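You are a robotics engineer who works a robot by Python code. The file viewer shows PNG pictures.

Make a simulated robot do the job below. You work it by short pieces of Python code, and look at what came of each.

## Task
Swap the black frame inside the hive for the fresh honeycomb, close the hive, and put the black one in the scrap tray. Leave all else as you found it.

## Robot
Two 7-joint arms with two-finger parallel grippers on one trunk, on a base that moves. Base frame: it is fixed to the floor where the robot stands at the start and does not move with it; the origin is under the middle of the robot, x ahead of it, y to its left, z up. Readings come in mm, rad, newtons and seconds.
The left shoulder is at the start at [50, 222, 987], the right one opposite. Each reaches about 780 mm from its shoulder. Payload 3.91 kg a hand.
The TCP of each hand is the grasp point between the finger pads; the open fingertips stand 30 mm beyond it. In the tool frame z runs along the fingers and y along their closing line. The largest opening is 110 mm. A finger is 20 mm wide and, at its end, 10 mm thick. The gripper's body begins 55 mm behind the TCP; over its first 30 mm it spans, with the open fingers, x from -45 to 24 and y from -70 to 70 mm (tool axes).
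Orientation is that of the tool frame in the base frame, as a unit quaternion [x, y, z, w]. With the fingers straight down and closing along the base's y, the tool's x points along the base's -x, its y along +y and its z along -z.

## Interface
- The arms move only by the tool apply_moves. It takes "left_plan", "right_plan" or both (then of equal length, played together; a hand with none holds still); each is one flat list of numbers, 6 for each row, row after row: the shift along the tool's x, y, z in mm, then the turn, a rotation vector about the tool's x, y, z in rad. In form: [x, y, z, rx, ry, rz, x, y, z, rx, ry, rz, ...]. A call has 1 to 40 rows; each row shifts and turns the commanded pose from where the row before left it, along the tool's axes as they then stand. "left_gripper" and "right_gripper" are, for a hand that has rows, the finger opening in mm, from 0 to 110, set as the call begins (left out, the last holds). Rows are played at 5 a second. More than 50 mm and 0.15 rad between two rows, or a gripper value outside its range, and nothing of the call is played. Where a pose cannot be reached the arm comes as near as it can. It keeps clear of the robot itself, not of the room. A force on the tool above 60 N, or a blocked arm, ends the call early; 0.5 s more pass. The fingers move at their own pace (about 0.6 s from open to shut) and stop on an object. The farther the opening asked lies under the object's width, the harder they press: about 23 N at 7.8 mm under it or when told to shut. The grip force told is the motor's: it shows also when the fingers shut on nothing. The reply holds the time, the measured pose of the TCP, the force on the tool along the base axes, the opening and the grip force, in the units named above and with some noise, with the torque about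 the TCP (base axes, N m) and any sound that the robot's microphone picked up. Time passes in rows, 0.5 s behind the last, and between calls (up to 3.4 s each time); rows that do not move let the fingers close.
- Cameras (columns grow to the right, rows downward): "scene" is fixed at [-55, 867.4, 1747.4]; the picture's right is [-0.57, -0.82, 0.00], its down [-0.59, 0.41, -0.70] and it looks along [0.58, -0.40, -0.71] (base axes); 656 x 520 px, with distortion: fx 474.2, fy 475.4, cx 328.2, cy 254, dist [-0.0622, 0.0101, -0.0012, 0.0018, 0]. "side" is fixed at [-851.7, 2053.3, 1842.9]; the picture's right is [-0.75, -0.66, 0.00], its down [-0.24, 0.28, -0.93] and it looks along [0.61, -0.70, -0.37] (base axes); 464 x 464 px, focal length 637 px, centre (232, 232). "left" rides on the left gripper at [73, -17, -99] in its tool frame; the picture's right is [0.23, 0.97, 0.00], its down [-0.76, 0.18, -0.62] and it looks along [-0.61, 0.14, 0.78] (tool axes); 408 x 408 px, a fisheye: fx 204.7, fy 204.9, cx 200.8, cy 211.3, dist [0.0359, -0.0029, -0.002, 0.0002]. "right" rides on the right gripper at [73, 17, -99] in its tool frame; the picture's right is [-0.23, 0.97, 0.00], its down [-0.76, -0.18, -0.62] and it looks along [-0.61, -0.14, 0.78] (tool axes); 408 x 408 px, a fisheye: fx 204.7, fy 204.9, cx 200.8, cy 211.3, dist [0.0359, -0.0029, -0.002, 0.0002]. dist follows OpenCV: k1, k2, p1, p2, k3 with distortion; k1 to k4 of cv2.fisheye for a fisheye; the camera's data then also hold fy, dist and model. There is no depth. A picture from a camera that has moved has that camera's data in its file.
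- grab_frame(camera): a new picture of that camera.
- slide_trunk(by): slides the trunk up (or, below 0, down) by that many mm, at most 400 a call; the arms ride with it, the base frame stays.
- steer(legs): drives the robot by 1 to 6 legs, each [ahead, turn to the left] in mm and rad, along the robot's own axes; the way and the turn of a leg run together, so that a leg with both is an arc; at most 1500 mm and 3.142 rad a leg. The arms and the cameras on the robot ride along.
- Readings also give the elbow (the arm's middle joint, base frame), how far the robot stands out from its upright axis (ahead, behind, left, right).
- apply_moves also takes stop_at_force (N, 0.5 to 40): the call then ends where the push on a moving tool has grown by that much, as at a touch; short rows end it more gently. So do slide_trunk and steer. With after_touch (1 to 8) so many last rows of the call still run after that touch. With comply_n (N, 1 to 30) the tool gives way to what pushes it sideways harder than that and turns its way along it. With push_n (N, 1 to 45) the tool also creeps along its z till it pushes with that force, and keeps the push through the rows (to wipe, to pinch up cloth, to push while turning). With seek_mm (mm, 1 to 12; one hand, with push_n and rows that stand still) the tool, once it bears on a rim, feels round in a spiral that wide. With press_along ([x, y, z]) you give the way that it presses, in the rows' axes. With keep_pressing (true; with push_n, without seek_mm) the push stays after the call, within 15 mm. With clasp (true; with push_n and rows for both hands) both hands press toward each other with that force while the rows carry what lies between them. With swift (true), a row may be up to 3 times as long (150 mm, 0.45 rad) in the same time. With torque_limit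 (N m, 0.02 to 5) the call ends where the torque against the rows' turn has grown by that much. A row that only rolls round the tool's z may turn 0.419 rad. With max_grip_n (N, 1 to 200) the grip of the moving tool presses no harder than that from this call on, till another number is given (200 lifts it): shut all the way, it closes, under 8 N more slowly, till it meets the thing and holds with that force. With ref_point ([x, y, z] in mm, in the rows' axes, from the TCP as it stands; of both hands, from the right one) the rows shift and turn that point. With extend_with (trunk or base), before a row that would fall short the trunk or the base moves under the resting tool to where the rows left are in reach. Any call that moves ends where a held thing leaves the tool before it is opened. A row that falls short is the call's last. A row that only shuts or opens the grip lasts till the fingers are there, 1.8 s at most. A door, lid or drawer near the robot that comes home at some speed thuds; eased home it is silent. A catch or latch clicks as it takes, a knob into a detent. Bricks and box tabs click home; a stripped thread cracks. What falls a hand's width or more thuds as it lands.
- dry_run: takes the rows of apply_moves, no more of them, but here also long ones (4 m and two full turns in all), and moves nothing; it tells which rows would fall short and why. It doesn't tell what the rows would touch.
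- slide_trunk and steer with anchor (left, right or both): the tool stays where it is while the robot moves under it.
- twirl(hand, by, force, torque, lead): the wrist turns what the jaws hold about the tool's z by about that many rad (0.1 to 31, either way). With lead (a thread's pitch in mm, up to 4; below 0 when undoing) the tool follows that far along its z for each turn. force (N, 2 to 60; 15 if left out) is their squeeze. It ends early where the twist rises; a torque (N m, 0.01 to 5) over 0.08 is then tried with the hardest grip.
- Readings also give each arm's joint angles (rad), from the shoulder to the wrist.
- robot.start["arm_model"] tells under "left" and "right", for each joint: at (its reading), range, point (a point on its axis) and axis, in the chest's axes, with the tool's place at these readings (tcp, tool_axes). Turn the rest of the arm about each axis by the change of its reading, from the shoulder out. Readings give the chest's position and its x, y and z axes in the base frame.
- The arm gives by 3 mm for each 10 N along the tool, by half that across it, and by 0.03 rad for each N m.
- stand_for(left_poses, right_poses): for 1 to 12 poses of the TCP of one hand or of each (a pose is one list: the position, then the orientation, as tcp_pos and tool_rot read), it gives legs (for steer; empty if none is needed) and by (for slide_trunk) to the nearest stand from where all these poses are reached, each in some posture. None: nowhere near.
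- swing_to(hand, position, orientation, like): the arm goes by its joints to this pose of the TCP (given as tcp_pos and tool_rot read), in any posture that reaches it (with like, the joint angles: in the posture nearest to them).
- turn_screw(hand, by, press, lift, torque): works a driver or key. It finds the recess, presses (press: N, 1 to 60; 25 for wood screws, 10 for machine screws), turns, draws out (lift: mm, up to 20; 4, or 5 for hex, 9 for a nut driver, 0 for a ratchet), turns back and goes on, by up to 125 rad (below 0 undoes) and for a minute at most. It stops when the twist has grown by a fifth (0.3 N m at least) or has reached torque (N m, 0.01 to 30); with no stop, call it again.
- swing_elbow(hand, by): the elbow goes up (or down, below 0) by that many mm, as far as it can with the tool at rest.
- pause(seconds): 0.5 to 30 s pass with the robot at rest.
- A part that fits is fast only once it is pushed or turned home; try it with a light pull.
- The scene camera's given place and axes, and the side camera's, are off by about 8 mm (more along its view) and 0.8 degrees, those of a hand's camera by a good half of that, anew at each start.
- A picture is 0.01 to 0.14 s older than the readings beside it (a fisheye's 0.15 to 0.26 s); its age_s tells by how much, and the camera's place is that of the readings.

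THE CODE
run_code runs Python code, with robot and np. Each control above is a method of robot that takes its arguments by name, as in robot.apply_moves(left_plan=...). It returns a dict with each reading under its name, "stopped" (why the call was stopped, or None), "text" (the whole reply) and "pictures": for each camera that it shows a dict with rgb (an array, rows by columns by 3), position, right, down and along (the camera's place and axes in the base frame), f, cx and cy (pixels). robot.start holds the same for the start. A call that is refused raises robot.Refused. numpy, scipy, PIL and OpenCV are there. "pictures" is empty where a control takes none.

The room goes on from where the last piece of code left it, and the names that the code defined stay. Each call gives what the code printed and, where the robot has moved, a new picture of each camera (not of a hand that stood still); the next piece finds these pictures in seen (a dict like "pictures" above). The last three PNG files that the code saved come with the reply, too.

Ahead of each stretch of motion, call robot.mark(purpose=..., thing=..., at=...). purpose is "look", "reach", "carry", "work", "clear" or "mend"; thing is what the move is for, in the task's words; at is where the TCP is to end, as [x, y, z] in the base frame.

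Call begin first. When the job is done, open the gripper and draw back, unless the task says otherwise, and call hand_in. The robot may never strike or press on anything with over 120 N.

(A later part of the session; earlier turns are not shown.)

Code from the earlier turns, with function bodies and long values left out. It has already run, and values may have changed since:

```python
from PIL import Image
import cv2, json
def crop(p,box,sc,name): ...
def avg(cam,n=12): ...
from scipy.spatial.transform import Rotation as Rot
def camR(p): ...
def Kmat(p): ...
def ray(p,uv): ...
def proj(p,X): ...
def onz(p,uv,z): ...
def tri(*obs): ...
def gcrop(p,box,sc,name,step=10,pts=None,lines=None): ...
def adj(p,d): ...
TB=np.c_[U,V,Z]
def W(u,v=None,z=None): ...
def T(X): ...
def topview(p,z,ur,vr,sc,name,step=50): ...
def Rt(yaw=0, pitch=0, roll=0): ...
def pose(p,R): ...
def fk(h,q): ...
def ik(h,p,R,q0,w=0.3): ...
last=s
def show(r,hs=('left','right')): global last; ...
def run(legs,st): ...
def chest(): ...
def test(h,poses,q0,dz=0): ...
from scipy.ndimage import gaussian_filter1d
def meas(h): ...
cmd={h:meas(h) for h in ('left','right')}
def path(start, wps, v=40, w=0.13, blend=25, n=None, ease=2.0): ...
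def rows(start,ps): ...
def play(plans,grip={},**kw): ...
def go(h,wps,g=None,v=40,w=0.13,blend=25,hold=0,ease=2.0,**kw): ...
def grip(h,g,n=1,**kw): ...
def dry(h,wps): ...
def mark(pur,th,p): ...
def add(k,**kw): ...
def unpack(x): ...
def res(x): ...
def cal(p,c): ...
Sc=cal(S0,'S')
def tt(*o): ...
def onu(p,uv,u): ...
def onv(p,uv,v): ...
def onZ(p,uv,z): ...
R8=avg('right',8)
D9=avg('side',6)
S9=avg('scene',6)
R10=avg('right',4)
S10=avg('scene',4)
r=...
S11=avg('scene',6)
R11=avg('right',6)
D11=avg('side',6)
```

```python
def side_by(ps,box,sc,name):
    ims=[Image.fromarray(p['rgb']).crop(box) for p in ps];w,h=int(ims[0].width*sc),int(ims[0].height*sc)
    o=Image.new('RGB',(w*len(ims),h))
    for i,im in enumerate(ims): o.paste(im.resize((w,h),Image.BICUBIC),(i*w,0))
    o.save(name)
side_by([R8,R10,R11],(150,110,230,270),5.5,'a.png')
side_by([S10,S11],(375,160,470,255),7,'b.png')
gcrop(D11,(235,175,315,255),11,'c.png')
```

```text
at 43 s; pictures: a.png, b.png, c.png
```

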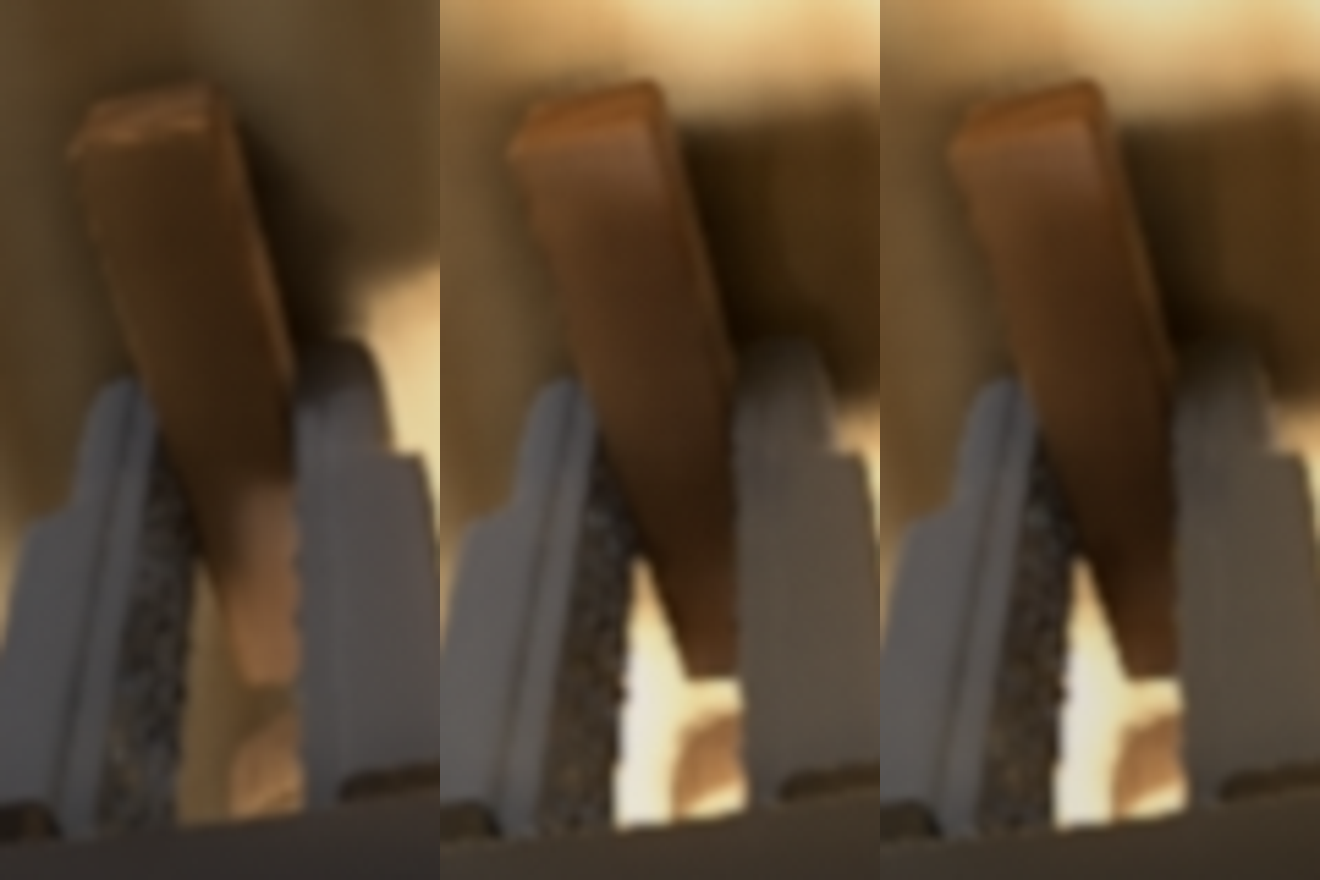

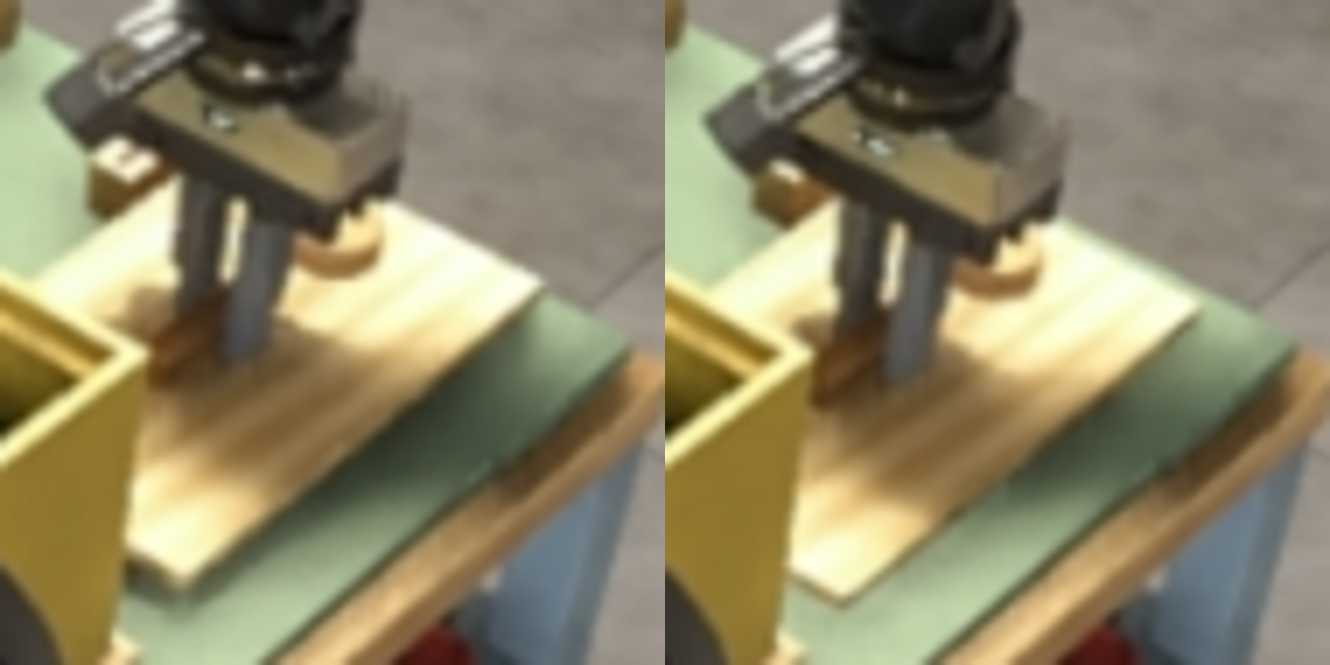

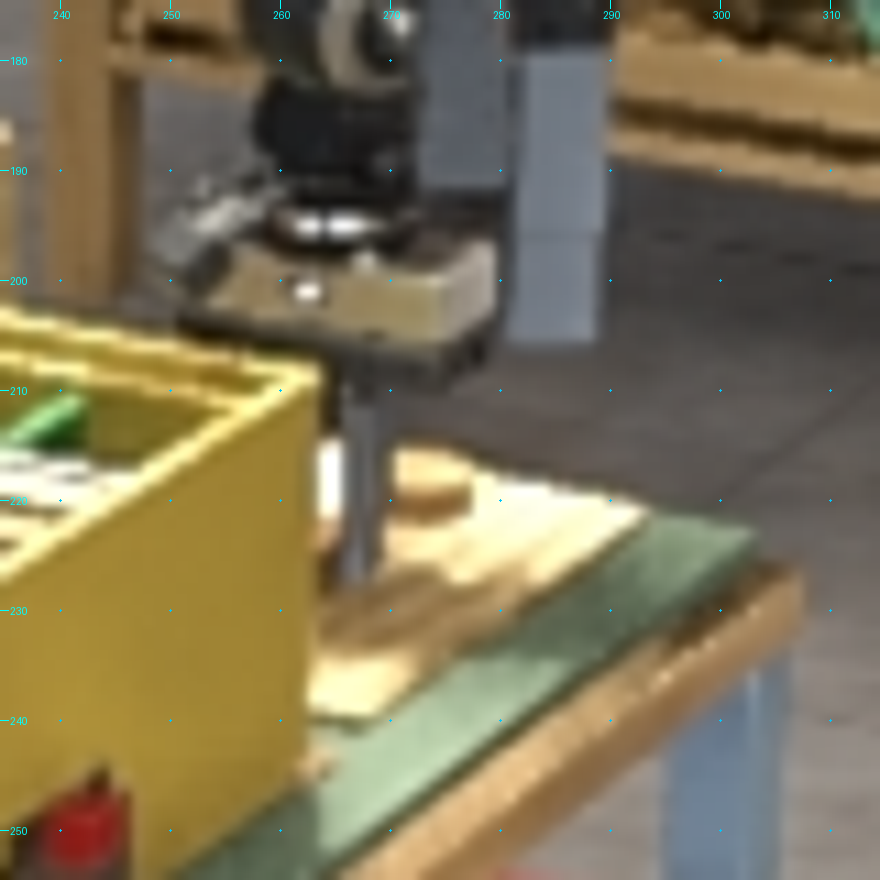

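```python
r_crownA=last
mark('clear','inner cover of the hive',[108,-436,960])
r=grip('right',36,1)
R12=avg('right',4)
mark('reach','fresh honeycomb',[397,-443,1012])
r=go('right',[([108,-436.5,955],None),([190,-440,1065],Rt(-55)),([397,-443,1068],Rt(0))],v=32,w=0.12,blend=45,ease=2.5)
R13=avg('right',8);S13=avg('scene',6)
side_by([R11,R12],(30,0,330,270),2.3,'a.png')
gcrop(R13,(40,20,360,280),4,'b.png')
topview(cal(R13,'R'),996,(290,500),(-580,-300),4.5,'c.png',step=10)
```

```text
t 43.6 stopped None base [230.7, 202.1, 0.81] chest [-308.2 -239.6 1221.9]
right T [ 107.4 -436.5  913.8] x [0.    1.    0.003] z [ 0.     0.003 -1.   ] F [-0.3  0.3 -0.2] M [-0.03  0.02  0.01] gap 35.7 grip 0.2 q [1.677, 1.885, -2.145, 2.293, -1.92, 1.243, -0.475] elb [ -33. -669. 1204.]
left_mean force : [0.08, 0.25, -0.06]
right_mean force : [-0.13, 0.06, -0.1]
right joints allow a turn about the tool's z of : [3.665, -2.443]
stops so far : 1
t 47.5 stopped None base [230.7, 202.1, 0.81] chest [-308.  -238.6 1224.4]
right T [ 396.4 -442.2 1067.8] x [-1.    -0.001  0.006] z [-0.006  0.001 -1.   ] F [ 0.1 -0.1  0.8] M [-0.03  0.02  0.03] gap 35.7 grip 0.0 q [1.728, 1.171, -1.693, 0.937, -1.534, 1.63, -2.761] elb [ 123. -531. 1241.]
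right joints allow a turn about the tool's z of : [5.76, -0.175]
stops so far : 1
at 47 s; pictures: scene, right, side, a.png, b.png, c.png
```

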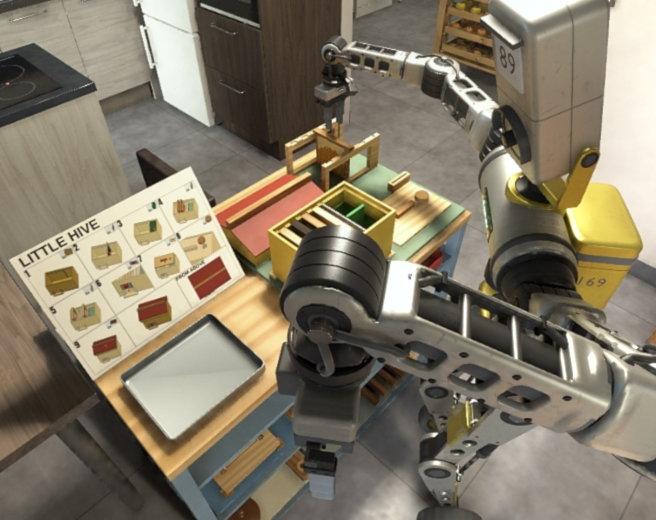

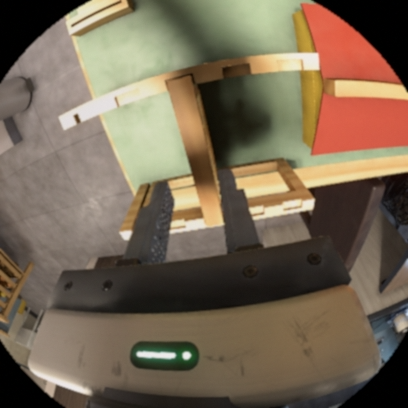

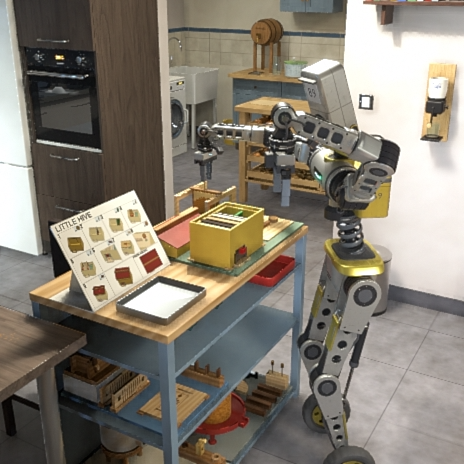

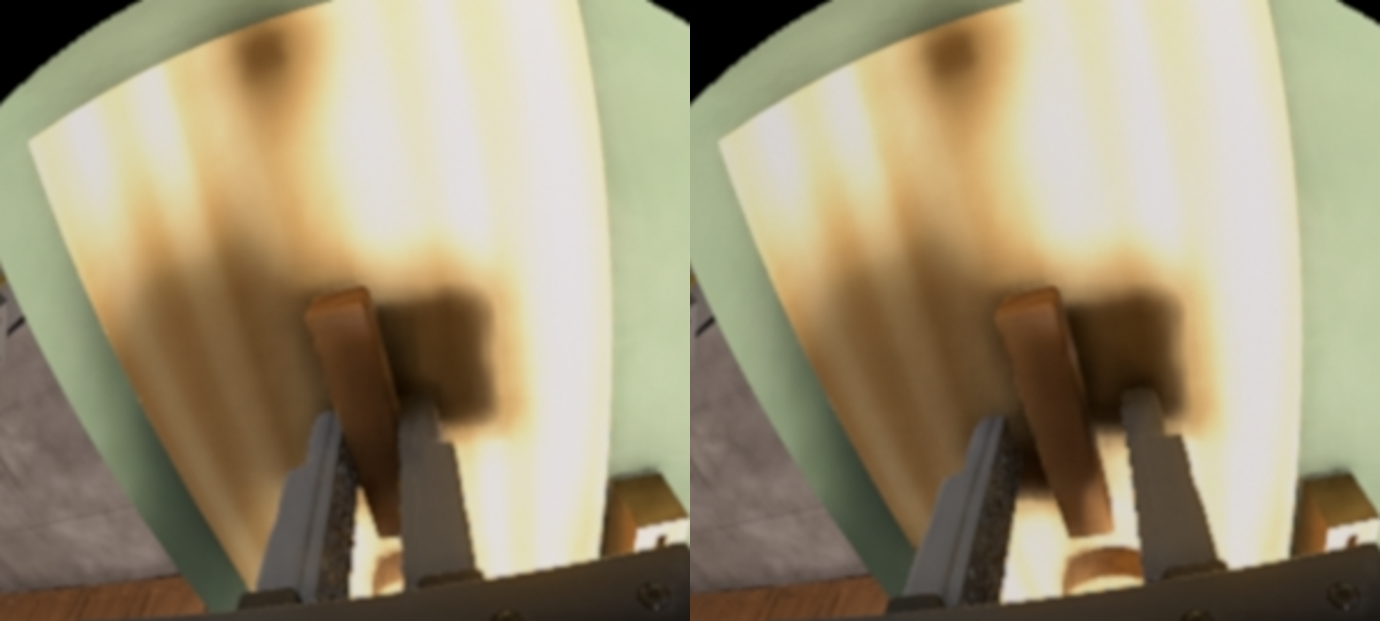

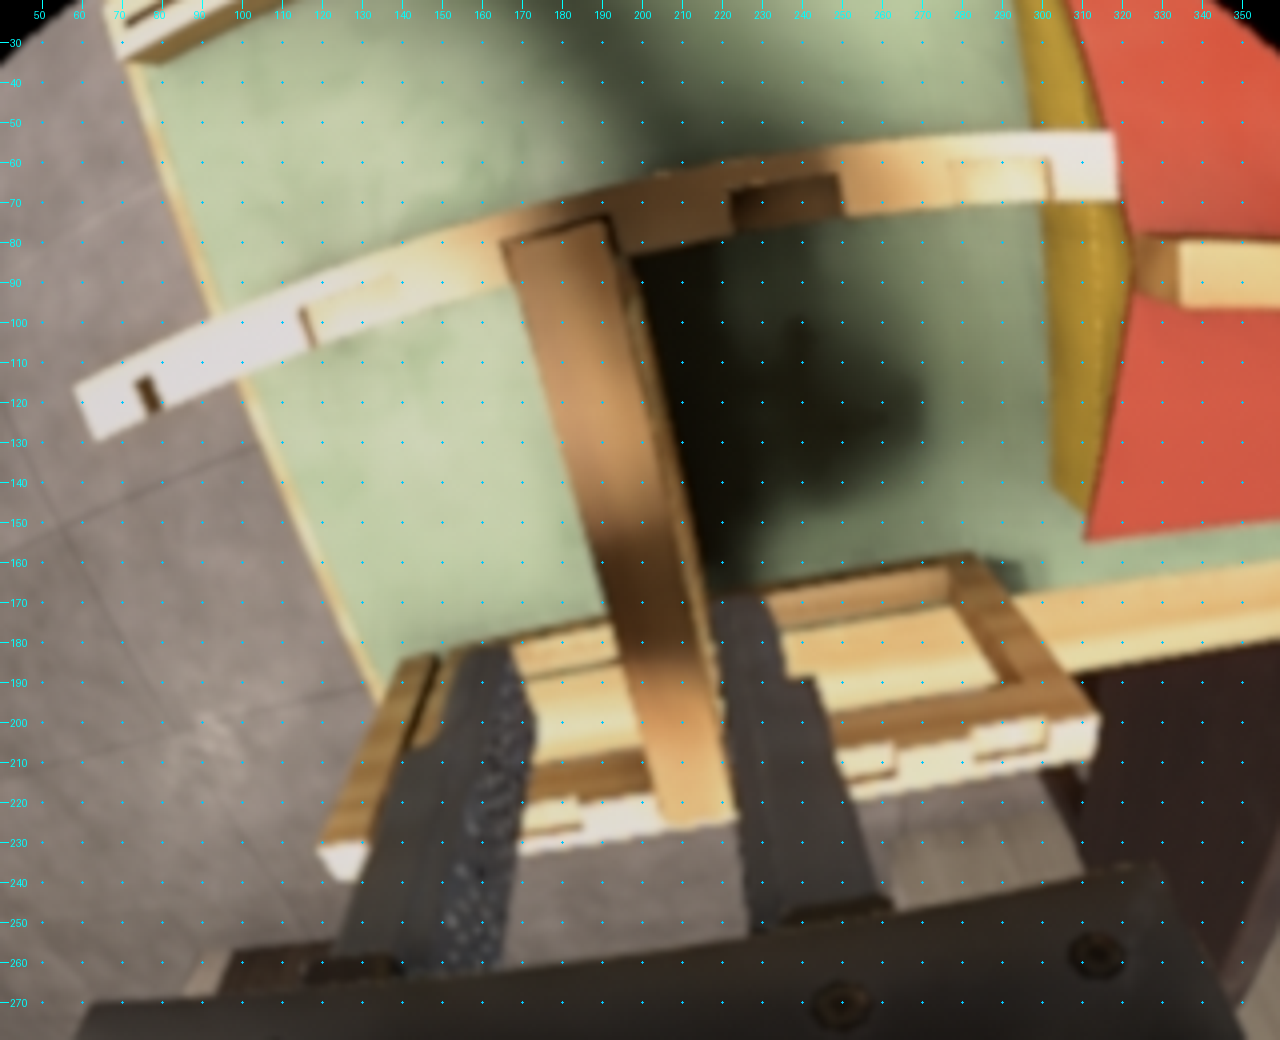

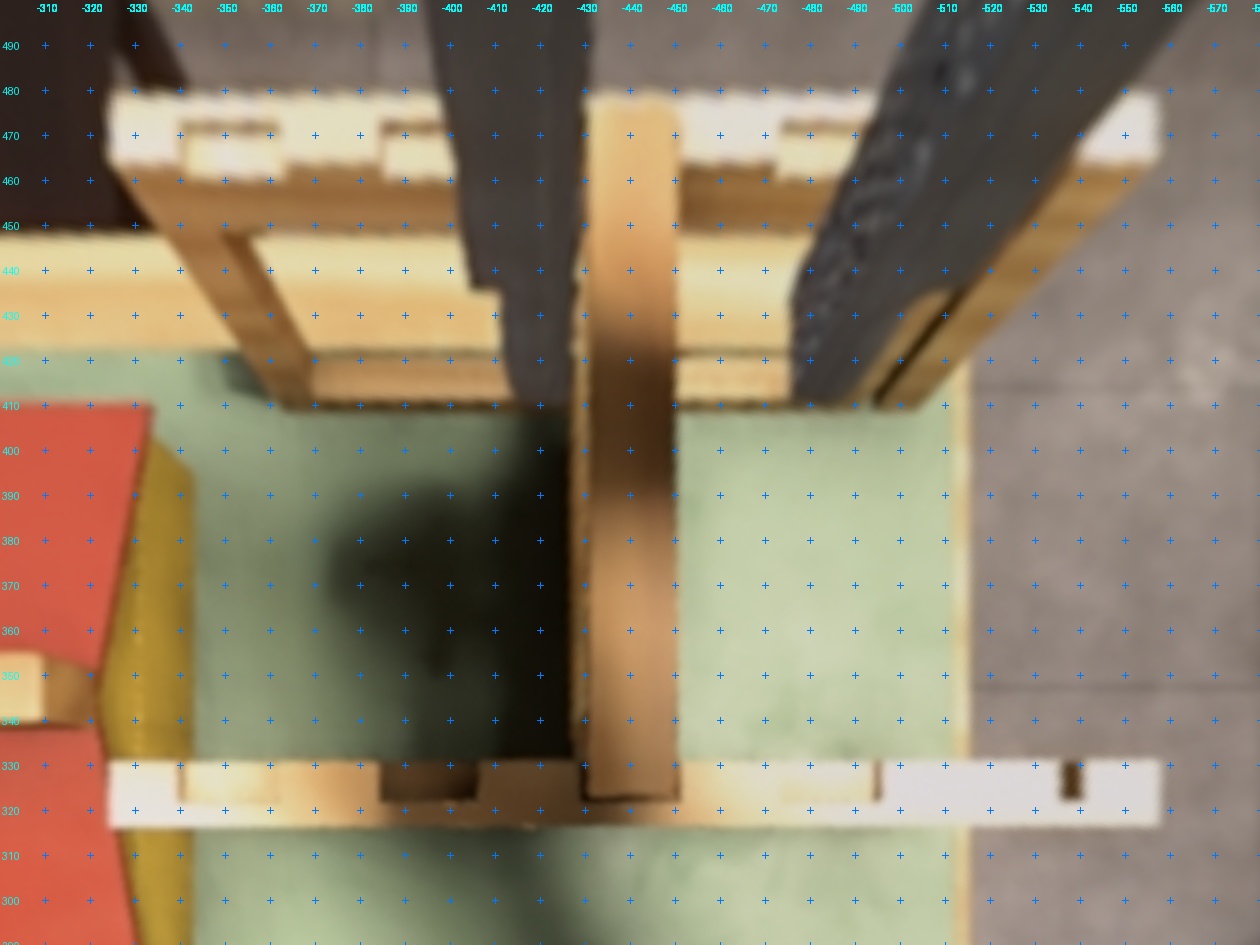

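```python
for uv in [(281,228.5),(293,221),(303,214),(314,207)]: print(onu(Sc,uv,193))
C,CR=chest();q0=np.array(last['left_joint angles'])
tgt=[112,-80,1140]
q1,e=ik('left',CR.T@(W(tgt)-C),CR.T@Rt(),np.array([1.5,-0.2,-1.2,1,1.7,-1.8,0.5]));print(q1,e)
for t in np.linspace(0,1,11):
    p,R,pts=fk('left',q0+(q1-q0)*t);print(T(CR@p+C).round(),(TB.T@CR@R[:,2]).round(2),T(CR@pts[3]+C).round())
```

```text
[ 193.   -49.3 1012.6]
[ 193.   -87.6 1011.4]
[ 193.  -120.8 1012.6]
[ 193.  -158.2 1011.9]
[ 1.6602 -0.1905 -1.3011  1.0899  1.532  -1.8354  0.6682] 0.00018402284675629157
[-314.  319. 1331.] [ 0.  0. -1.] [-531.  167. 1405.]
[-348.  354. 1275.] [ 0.16 -0.12 -0.98] [-562.  190. 1341.]
[-346.  372. 1206.] [ 0.28 -0.26 -0.92] [-566.  212. 1273.]
[-307.  373. 1139.] [ 0.35 -0.39 -0.85] [-541.  231. 1209.]
[-237.  353. 1089.] [ 0.35 -0.52 -0.78] [-492.  246. 1159.]
[-151.  312. 1062.] [ 0.3  -0.61 -0.74] [-425.  253. 1130.]
[ -64.  252. 1060.] [ 0.19 -0.65 -0.74] [-348.  248. 1123.]
[  11.  175. 1076.] [ 0.08 -0.61 -0.79] [-271.  228. 1138.]
[  65.   89. 1100.] [-0.02 -0.48 -0.88] [-204.  193. 1170.]
[  98.    2. 1123.] [-0.05 -0.27 -0.96] [-151.  141. 1212.]
[ 112.  -80. 1140.] [ 0.  0. -1.] [-119.   77. 1255.]
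at 47 s; pictures: none, as the robot has not moved
```

```python
mark('reach','black frame',[118,-86,1028])
tgt=[116,-86,1130]
q1,e=ik('left',CR.T@(W(tgt)-C),CR.T@Rt(),q1)
r=robot.swing_to(hand='left',position=[float(x) for x in W(tgt)],orientation=[float(x) for x in Rot.from_matrix(Rt()).as_quat()],like=[float(x) for x in q1]);show(r)
cmd['left']=(W(tgt),Rt()) if not r['stopped'] else meas('left')
L14=avg('left',8);S14=avg('scene',6)
gcrop(L14,(20,0,380,280),3.5,'a.png')
topview(cal(L14,'L'),1012,(10,230),(-290,10),4.5,'b.png',step=10)
topview(cal(L14,'L'),1022,(10,230),(-290,10),4.5,'c.png',step=10)
```

```text
t 52.6 stopped None base [230.7, 202.1, 0.81] chest [-309.4 -238.8 1220.9]
left T [ 116.2  -86.4 1130.1] x [-1.    -0.001  0.   ] z [-0.    -0.002 -1.   ] F [-0.9  0.2  0. ] M [-0.02  0.01  0.03] gap 110.0 grip 0.0 q [1.688, -0.206, -1.365, 1.061, 1.585, -1.784, 0.661] elb [-117.   68. 1258.]
right T [ 396.6 -442.2 1067.7] x [-1.    -0.001  0.004] z [-0.004 -0.002 -1.   ] F [0.2 0.2 0.9] M [-0.02  0.02  0.  ] gap 35.7 grip 0.0 q [1.765, 1.169, -1.747, 0.937, -1.511, 1.621, -2.761] elb [ 121. -532. 1246.]
stops so far : 1
at 53 s; pictures: scene, left, side, a.png, b.png, c.png
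```

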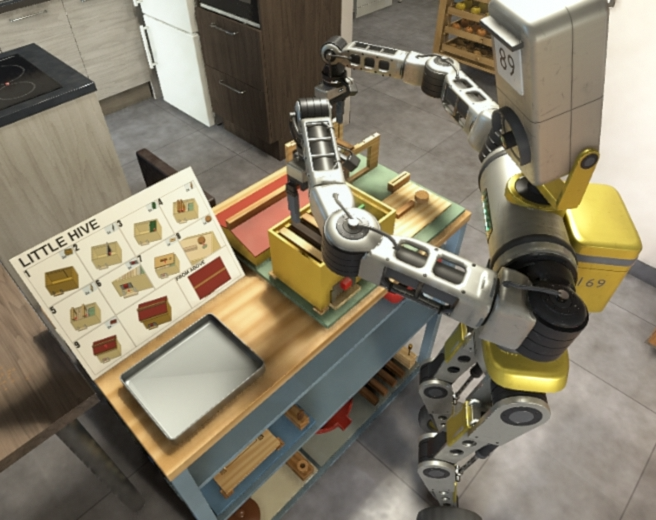

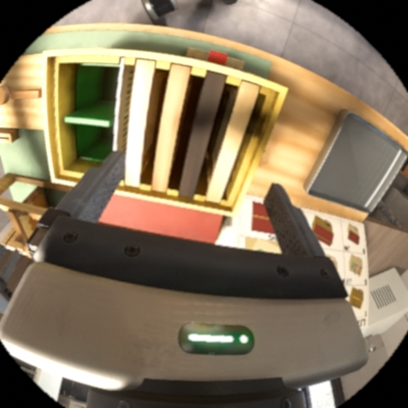

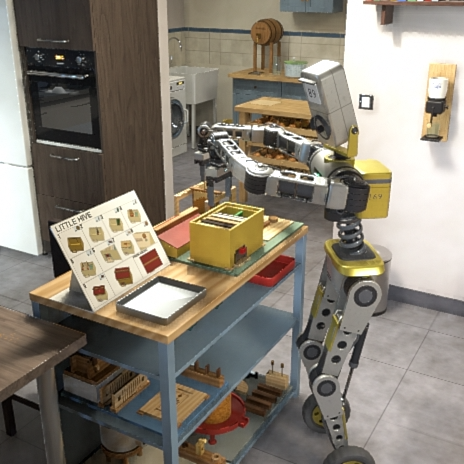

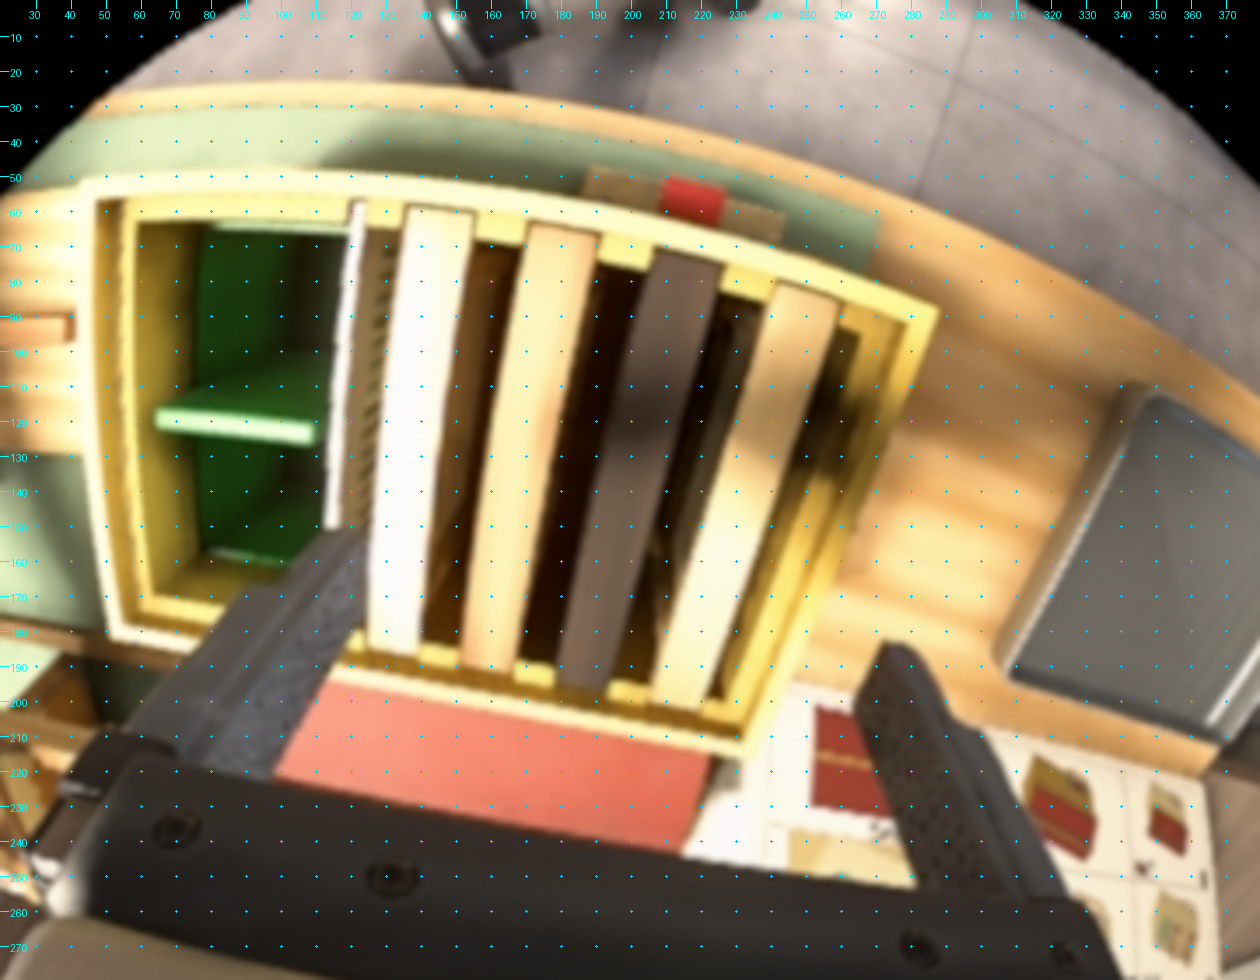

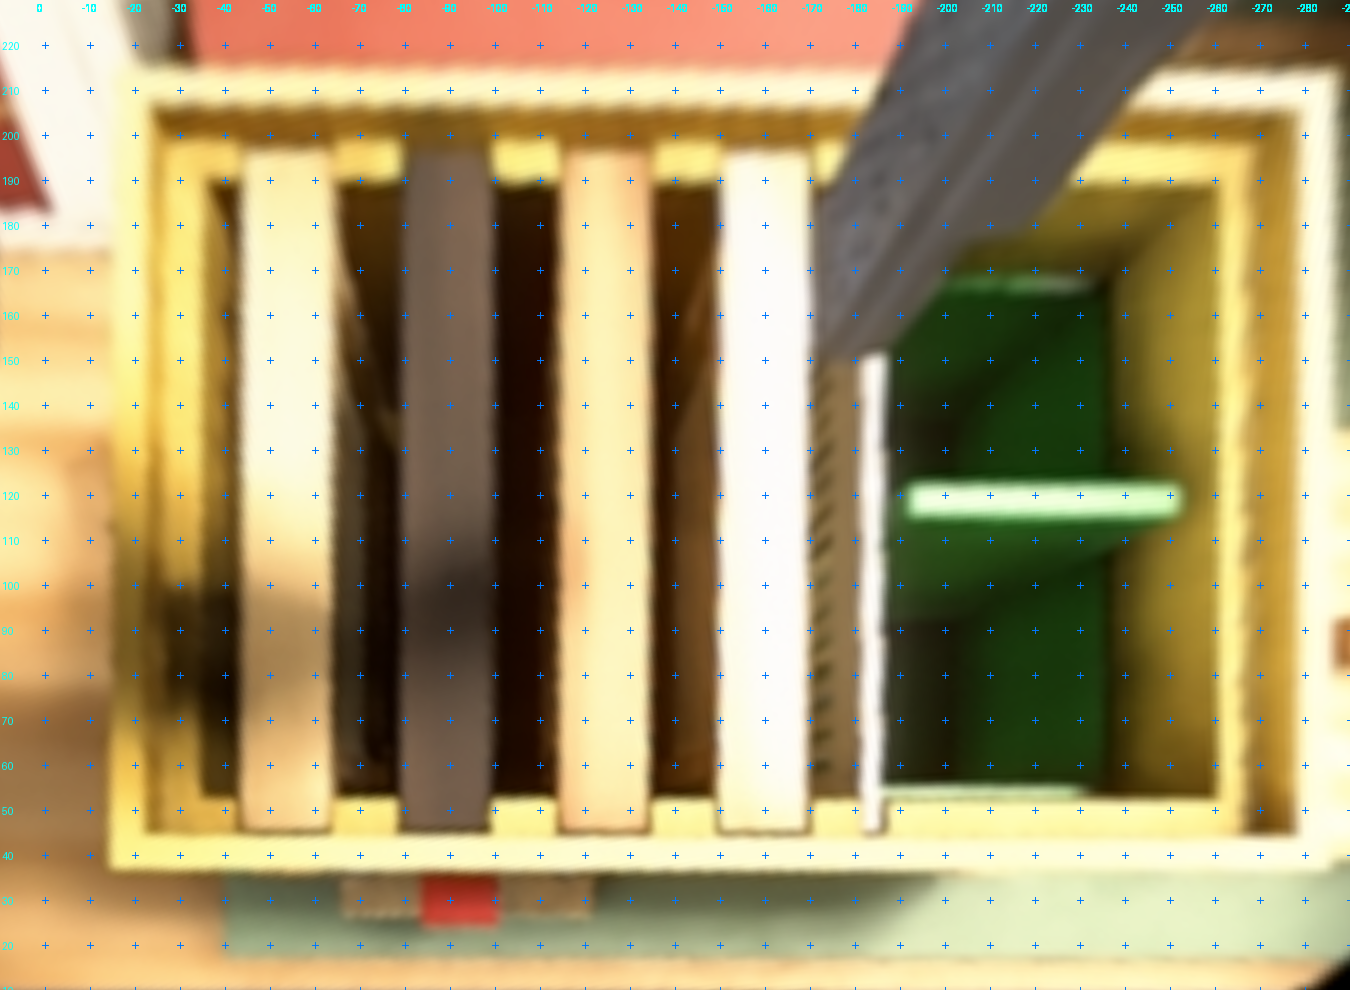

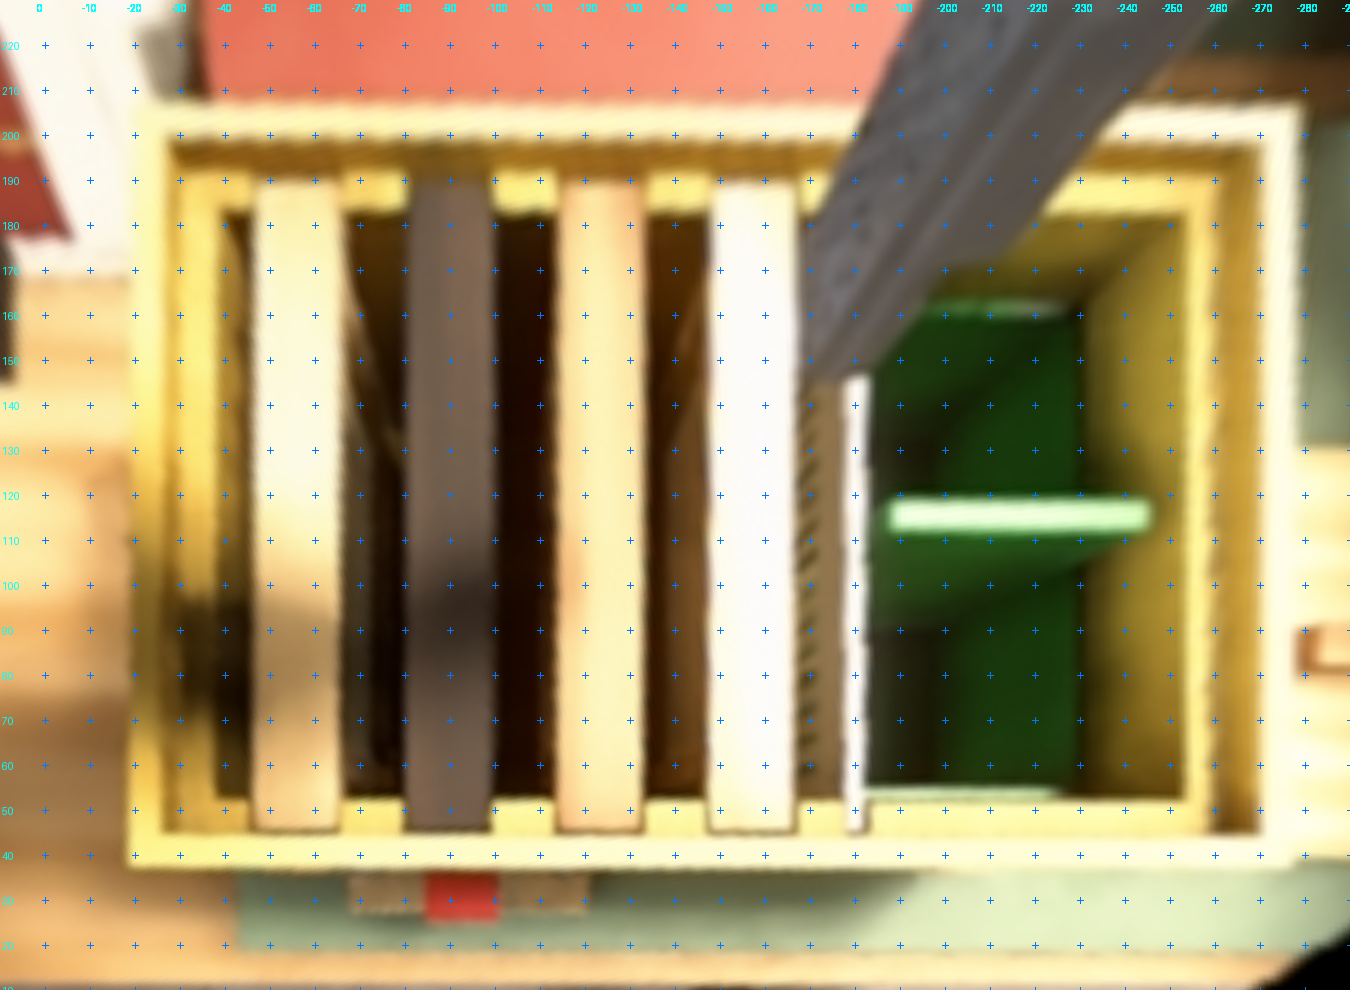

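```python
r=go('left',[([118.5,-88.5,1056],None)],g=25,v=17,ease=2.5)
L15=avg('left',10)
gcrop(L15,(140,140,280,260),8,'a.png')
topview(cal(L15,'L'),1013,(20,220),(-190,0),5,'b.png',step=10)
topview(cal(L15,'L'),T(last['left_tcp_pos'])[2]-28,(80,160),(-130,-45),10,'c.png',step=5)
```

```text
t 54.3 stopped None base [230.7, 202.1, 0.81] chest [-309.5 -238.7 1220.9]
left T [ 119.   -88.4 1055.8] x [-1.    -0.003  0.   ] z [-0.    -0.002 -1.   ] F [-0.4  1.1 -0.1] M [ 0.02 -0.    0.02] gap 25.2 grip 0.1 q [1.546, -0.194, -1.442, 1.107, 1.491, -1.677, 0.675] elb [-116.   77. 1217.]
left joints allow a turn about the tool's z of : [3.665, -2.269]
stops so far : 1
at 54 s; pictures: scene, left, side, a.png, b.png, c.png
```

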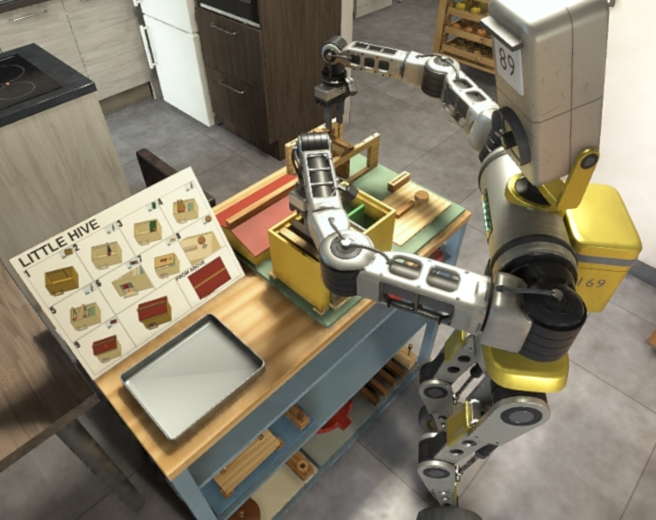

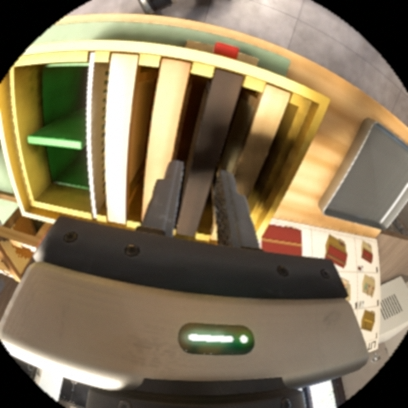

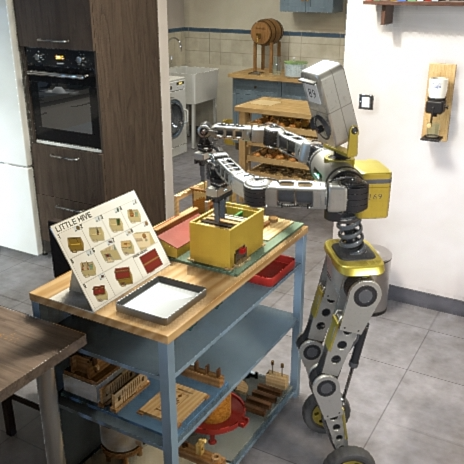

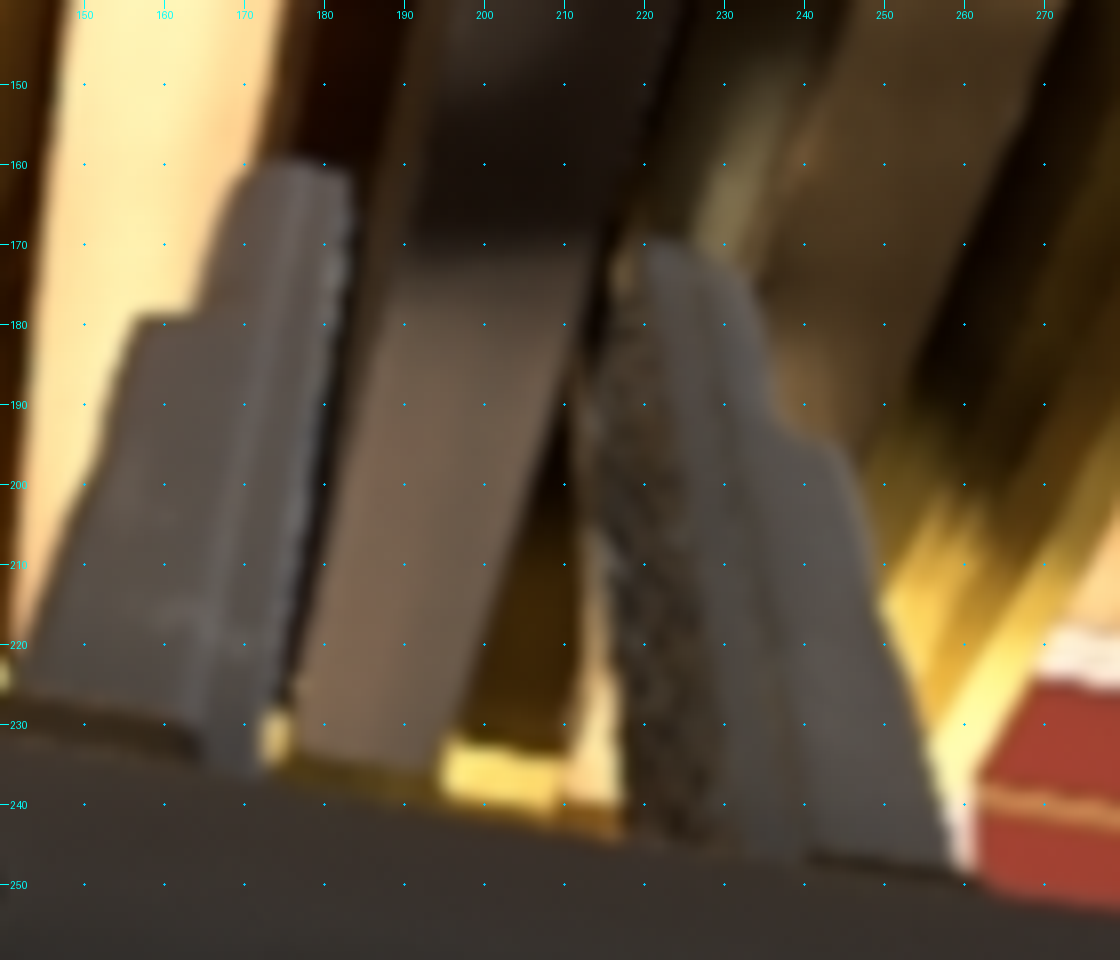

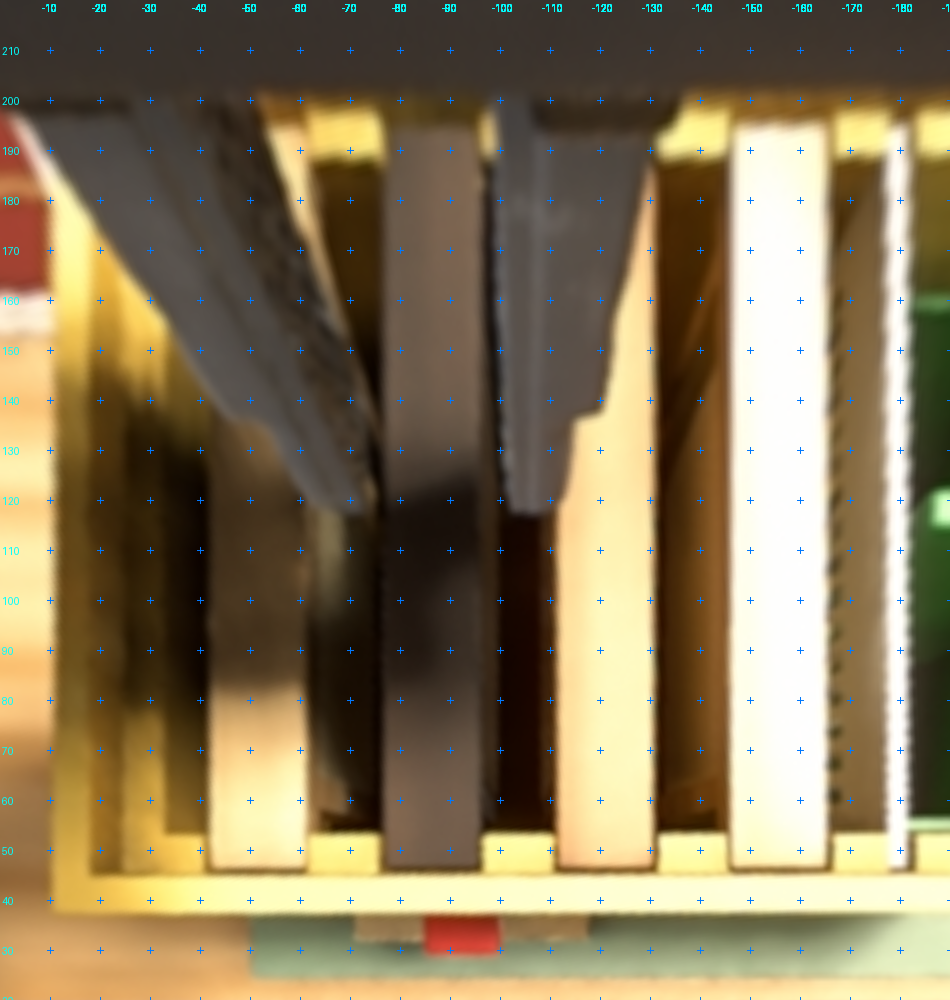

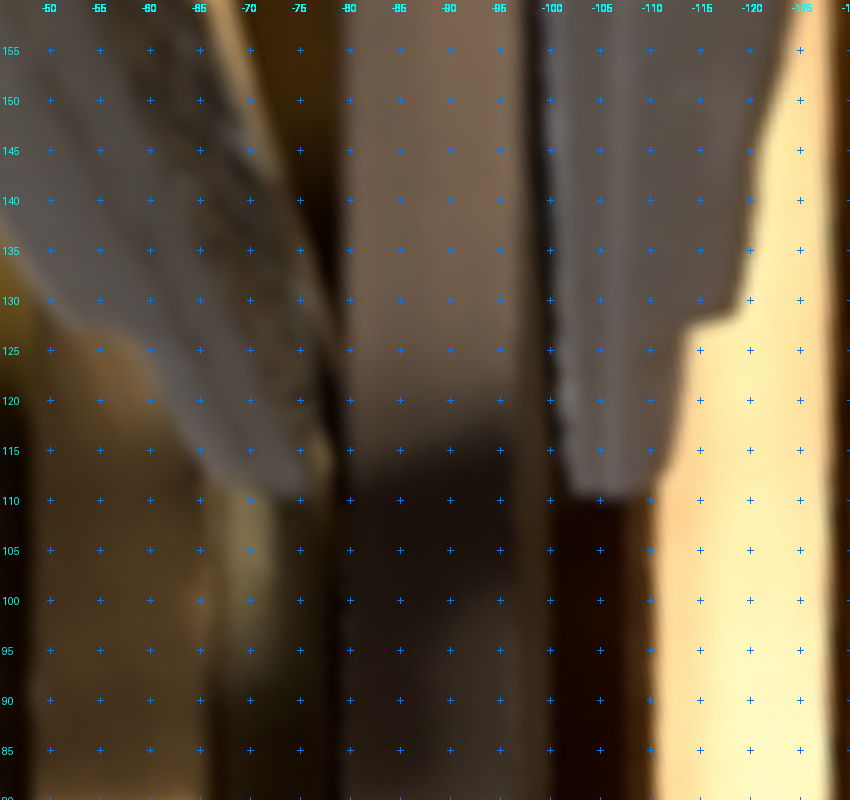

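```python
for p in (L14,L15): print(T(p['position']),p['along']@TB,p['right']@TB)
for i in range(4):
    p=robot.grab_frame(camera='left')['pictures']['left'];print(T(p['position']),p['along']@TB,p['right']@TB,p['age_s'])
print(T(last['pictures']['left']['position']))
def prof(p,z,ur,vr,axis,thr=6):
    us=np.arange(ur[0],ur[1],.25);vs=np.arange(vr[0],vr[1],.25);uu,vv=np.meshgrid(us,vs,indexing='ij')
    uv=proj(p,W(np.c_[uu.ravel(),vv.ravel(),np.full(uu.size,z)])).astype(np.float32).reshape(*uu.shape,2)
    im=cv2.remap(np.asarray(p.get('f32',p['rgb'])).astype(np.float32),uv[...,0],uv[...,1],cv2.INTER_CUBIC)
    a=im.mean(0 if axis=='v' else 1);x=vs if axis=='v' else us
    g3=gaussian_filter1d(a,2,axis=0,order=1)*4;g=np.linalg.norm(g3,axis=1)
    return [(round(float(x[i]),2),int(g[i]*np.sign(g3[i].sum()))) for i in range(2,len(g)-2) if g[i]>thr and g[i]>=g[i-1] and g[i]>g[i+1]]
for p in (L14,L15,last['pictures']['left']): print(prof(cal(p,'L'),1013,(60,80),(-190,-30),'v',25))
```

```text
[  41.634  -104.4835 1227.8   ] [ 0.6074  0.1389 -0.7822] [-0.2268  0.9739 -0.0032]
[  44.9485 -105.2477 1154.8   ] [ 0.6074  0.1406 -0.7819] [-0.2282  0.9736 -0.0021]
[  44.9485 -105.2477 1154.8   ] [ 0.6074  0.1406 -0.7819] [-0.2282  0.9736 -0.0021] 0.228
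[  44.9485 -105.2477 1154.8   ] [ 0.6074  0.1406 -0.7819] [-0.2282  0.9736 -0.0021] 0.228
[  44.9485 -105.2477 1154.8   ] [ 0.6074  0.1406 -0.7819] [-0.2282  0.9736 -0.0021] 0.228
[  44.9485 -105.2477 1154.8   ] [ 0.6074  0.1406 -0.7819] [-0.2282  0.9736 -0.0021] 0.228
Traceback (most recent call last):
  File "code32", line 4, in <module>
    print(T(last['pictures']['left']['position']))
            ~~~~~~~~~~~~~~~~^^^^^^^^
KeyError: 'left'
at 54 s; pictures: none, as the robot has not moved
```

```python
def prof(p,z,ur,vr,axis,thr=6):
    us=np.arange(ur[0],ur[1],.25);vs=np.arange(vr[0],vr[1],.25);uu,vv=np.meshgrid(us,vs,indexing='ij')
    uv=proj(p,W(np.c_[uu.ravel(),vv.ravel(),np.full(uu.size,z)])).astype(np.float32).reshape(*uu.shape,2)
    im=cv2.remap(np.asarray(p.get('f32',p['rgb'])).astype(np.float32),uv[...,0],uv[...,1],cv2.INTER_CUBIC)
    a=im.mean(0 if axis=='v' else 1);x=vs if axis=='v' else us
    g3=gaussian_filter1d(a,2,axis=0,order=1)*4;g=np.linalg.norm(g3,axis=1)
    return [(round(float(x[i]),2),int(g[i]*np.sign(g3[i].sum()))) for i in range(2,len(g)-2) if g[i]>thr and g[i]>=g[i-1] and g[i]>g[i+1]]
r=go('left',[([118.5,-86.2,1048],None),([118.5,-86.2,1026],None)],v=5,blend=3,ease=1,stop_at_force=4)
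if not r['stopped']:
    L16=avg('left',6)
    r=grip('left',0,2)
r_black=r
L17=avg('left',6)
topview(cal(L17,'L'),1010,(20,220),(-190,0),5,'b.png',step=10)
```

```text
t 56.3 stopped None base [230.7, 202.1, 0.81] chest [-309.1 -238.5 1226.4]
left T [ 117.8  -84.6 1025.9] x [-1.    -0.003  0.   ] z [-0.    -0.002 -1.   ] F [ 0.5 -0.8  0.3] M [ 0.01 -0.01 -0.02] gap 25.2 grip 0.1 q [1.485, -0.183, -1.489, 1.114, 1.452, -1.62, 0.672] elb [-122.   77. 1205.]
left joints allow a turn about the tool's z of : [3.665, -2.269]
stops so far : 1
t 57.0 stopped None base [230.7, 202.1, 0.81] chest [-309.  -238.5 1226.4]
left T [ 117.9  -84.6 1025.8] x [-1.    -0.003 -0.002] z [ 0.002 -0.002 -1.   ] F [ 0.2  0.3 -0.1] M [-0.01 -0.07  0.  ] gap 19.6 grip 23.5 q [1.485, -0.183, -1.489, 1.114, 1.452, -1.62, 0.672] elb [-122.   77. 1205.]
left_mean force : [0.15, 0.33, -0.2]
right_mean force : [-0.02, 0.01, 0.11]
left joints allow a turn about the tool's z of : [3.665, -2.269]
stops so far : 1
at 57 s; pictures: scene, left, side, b.png
```

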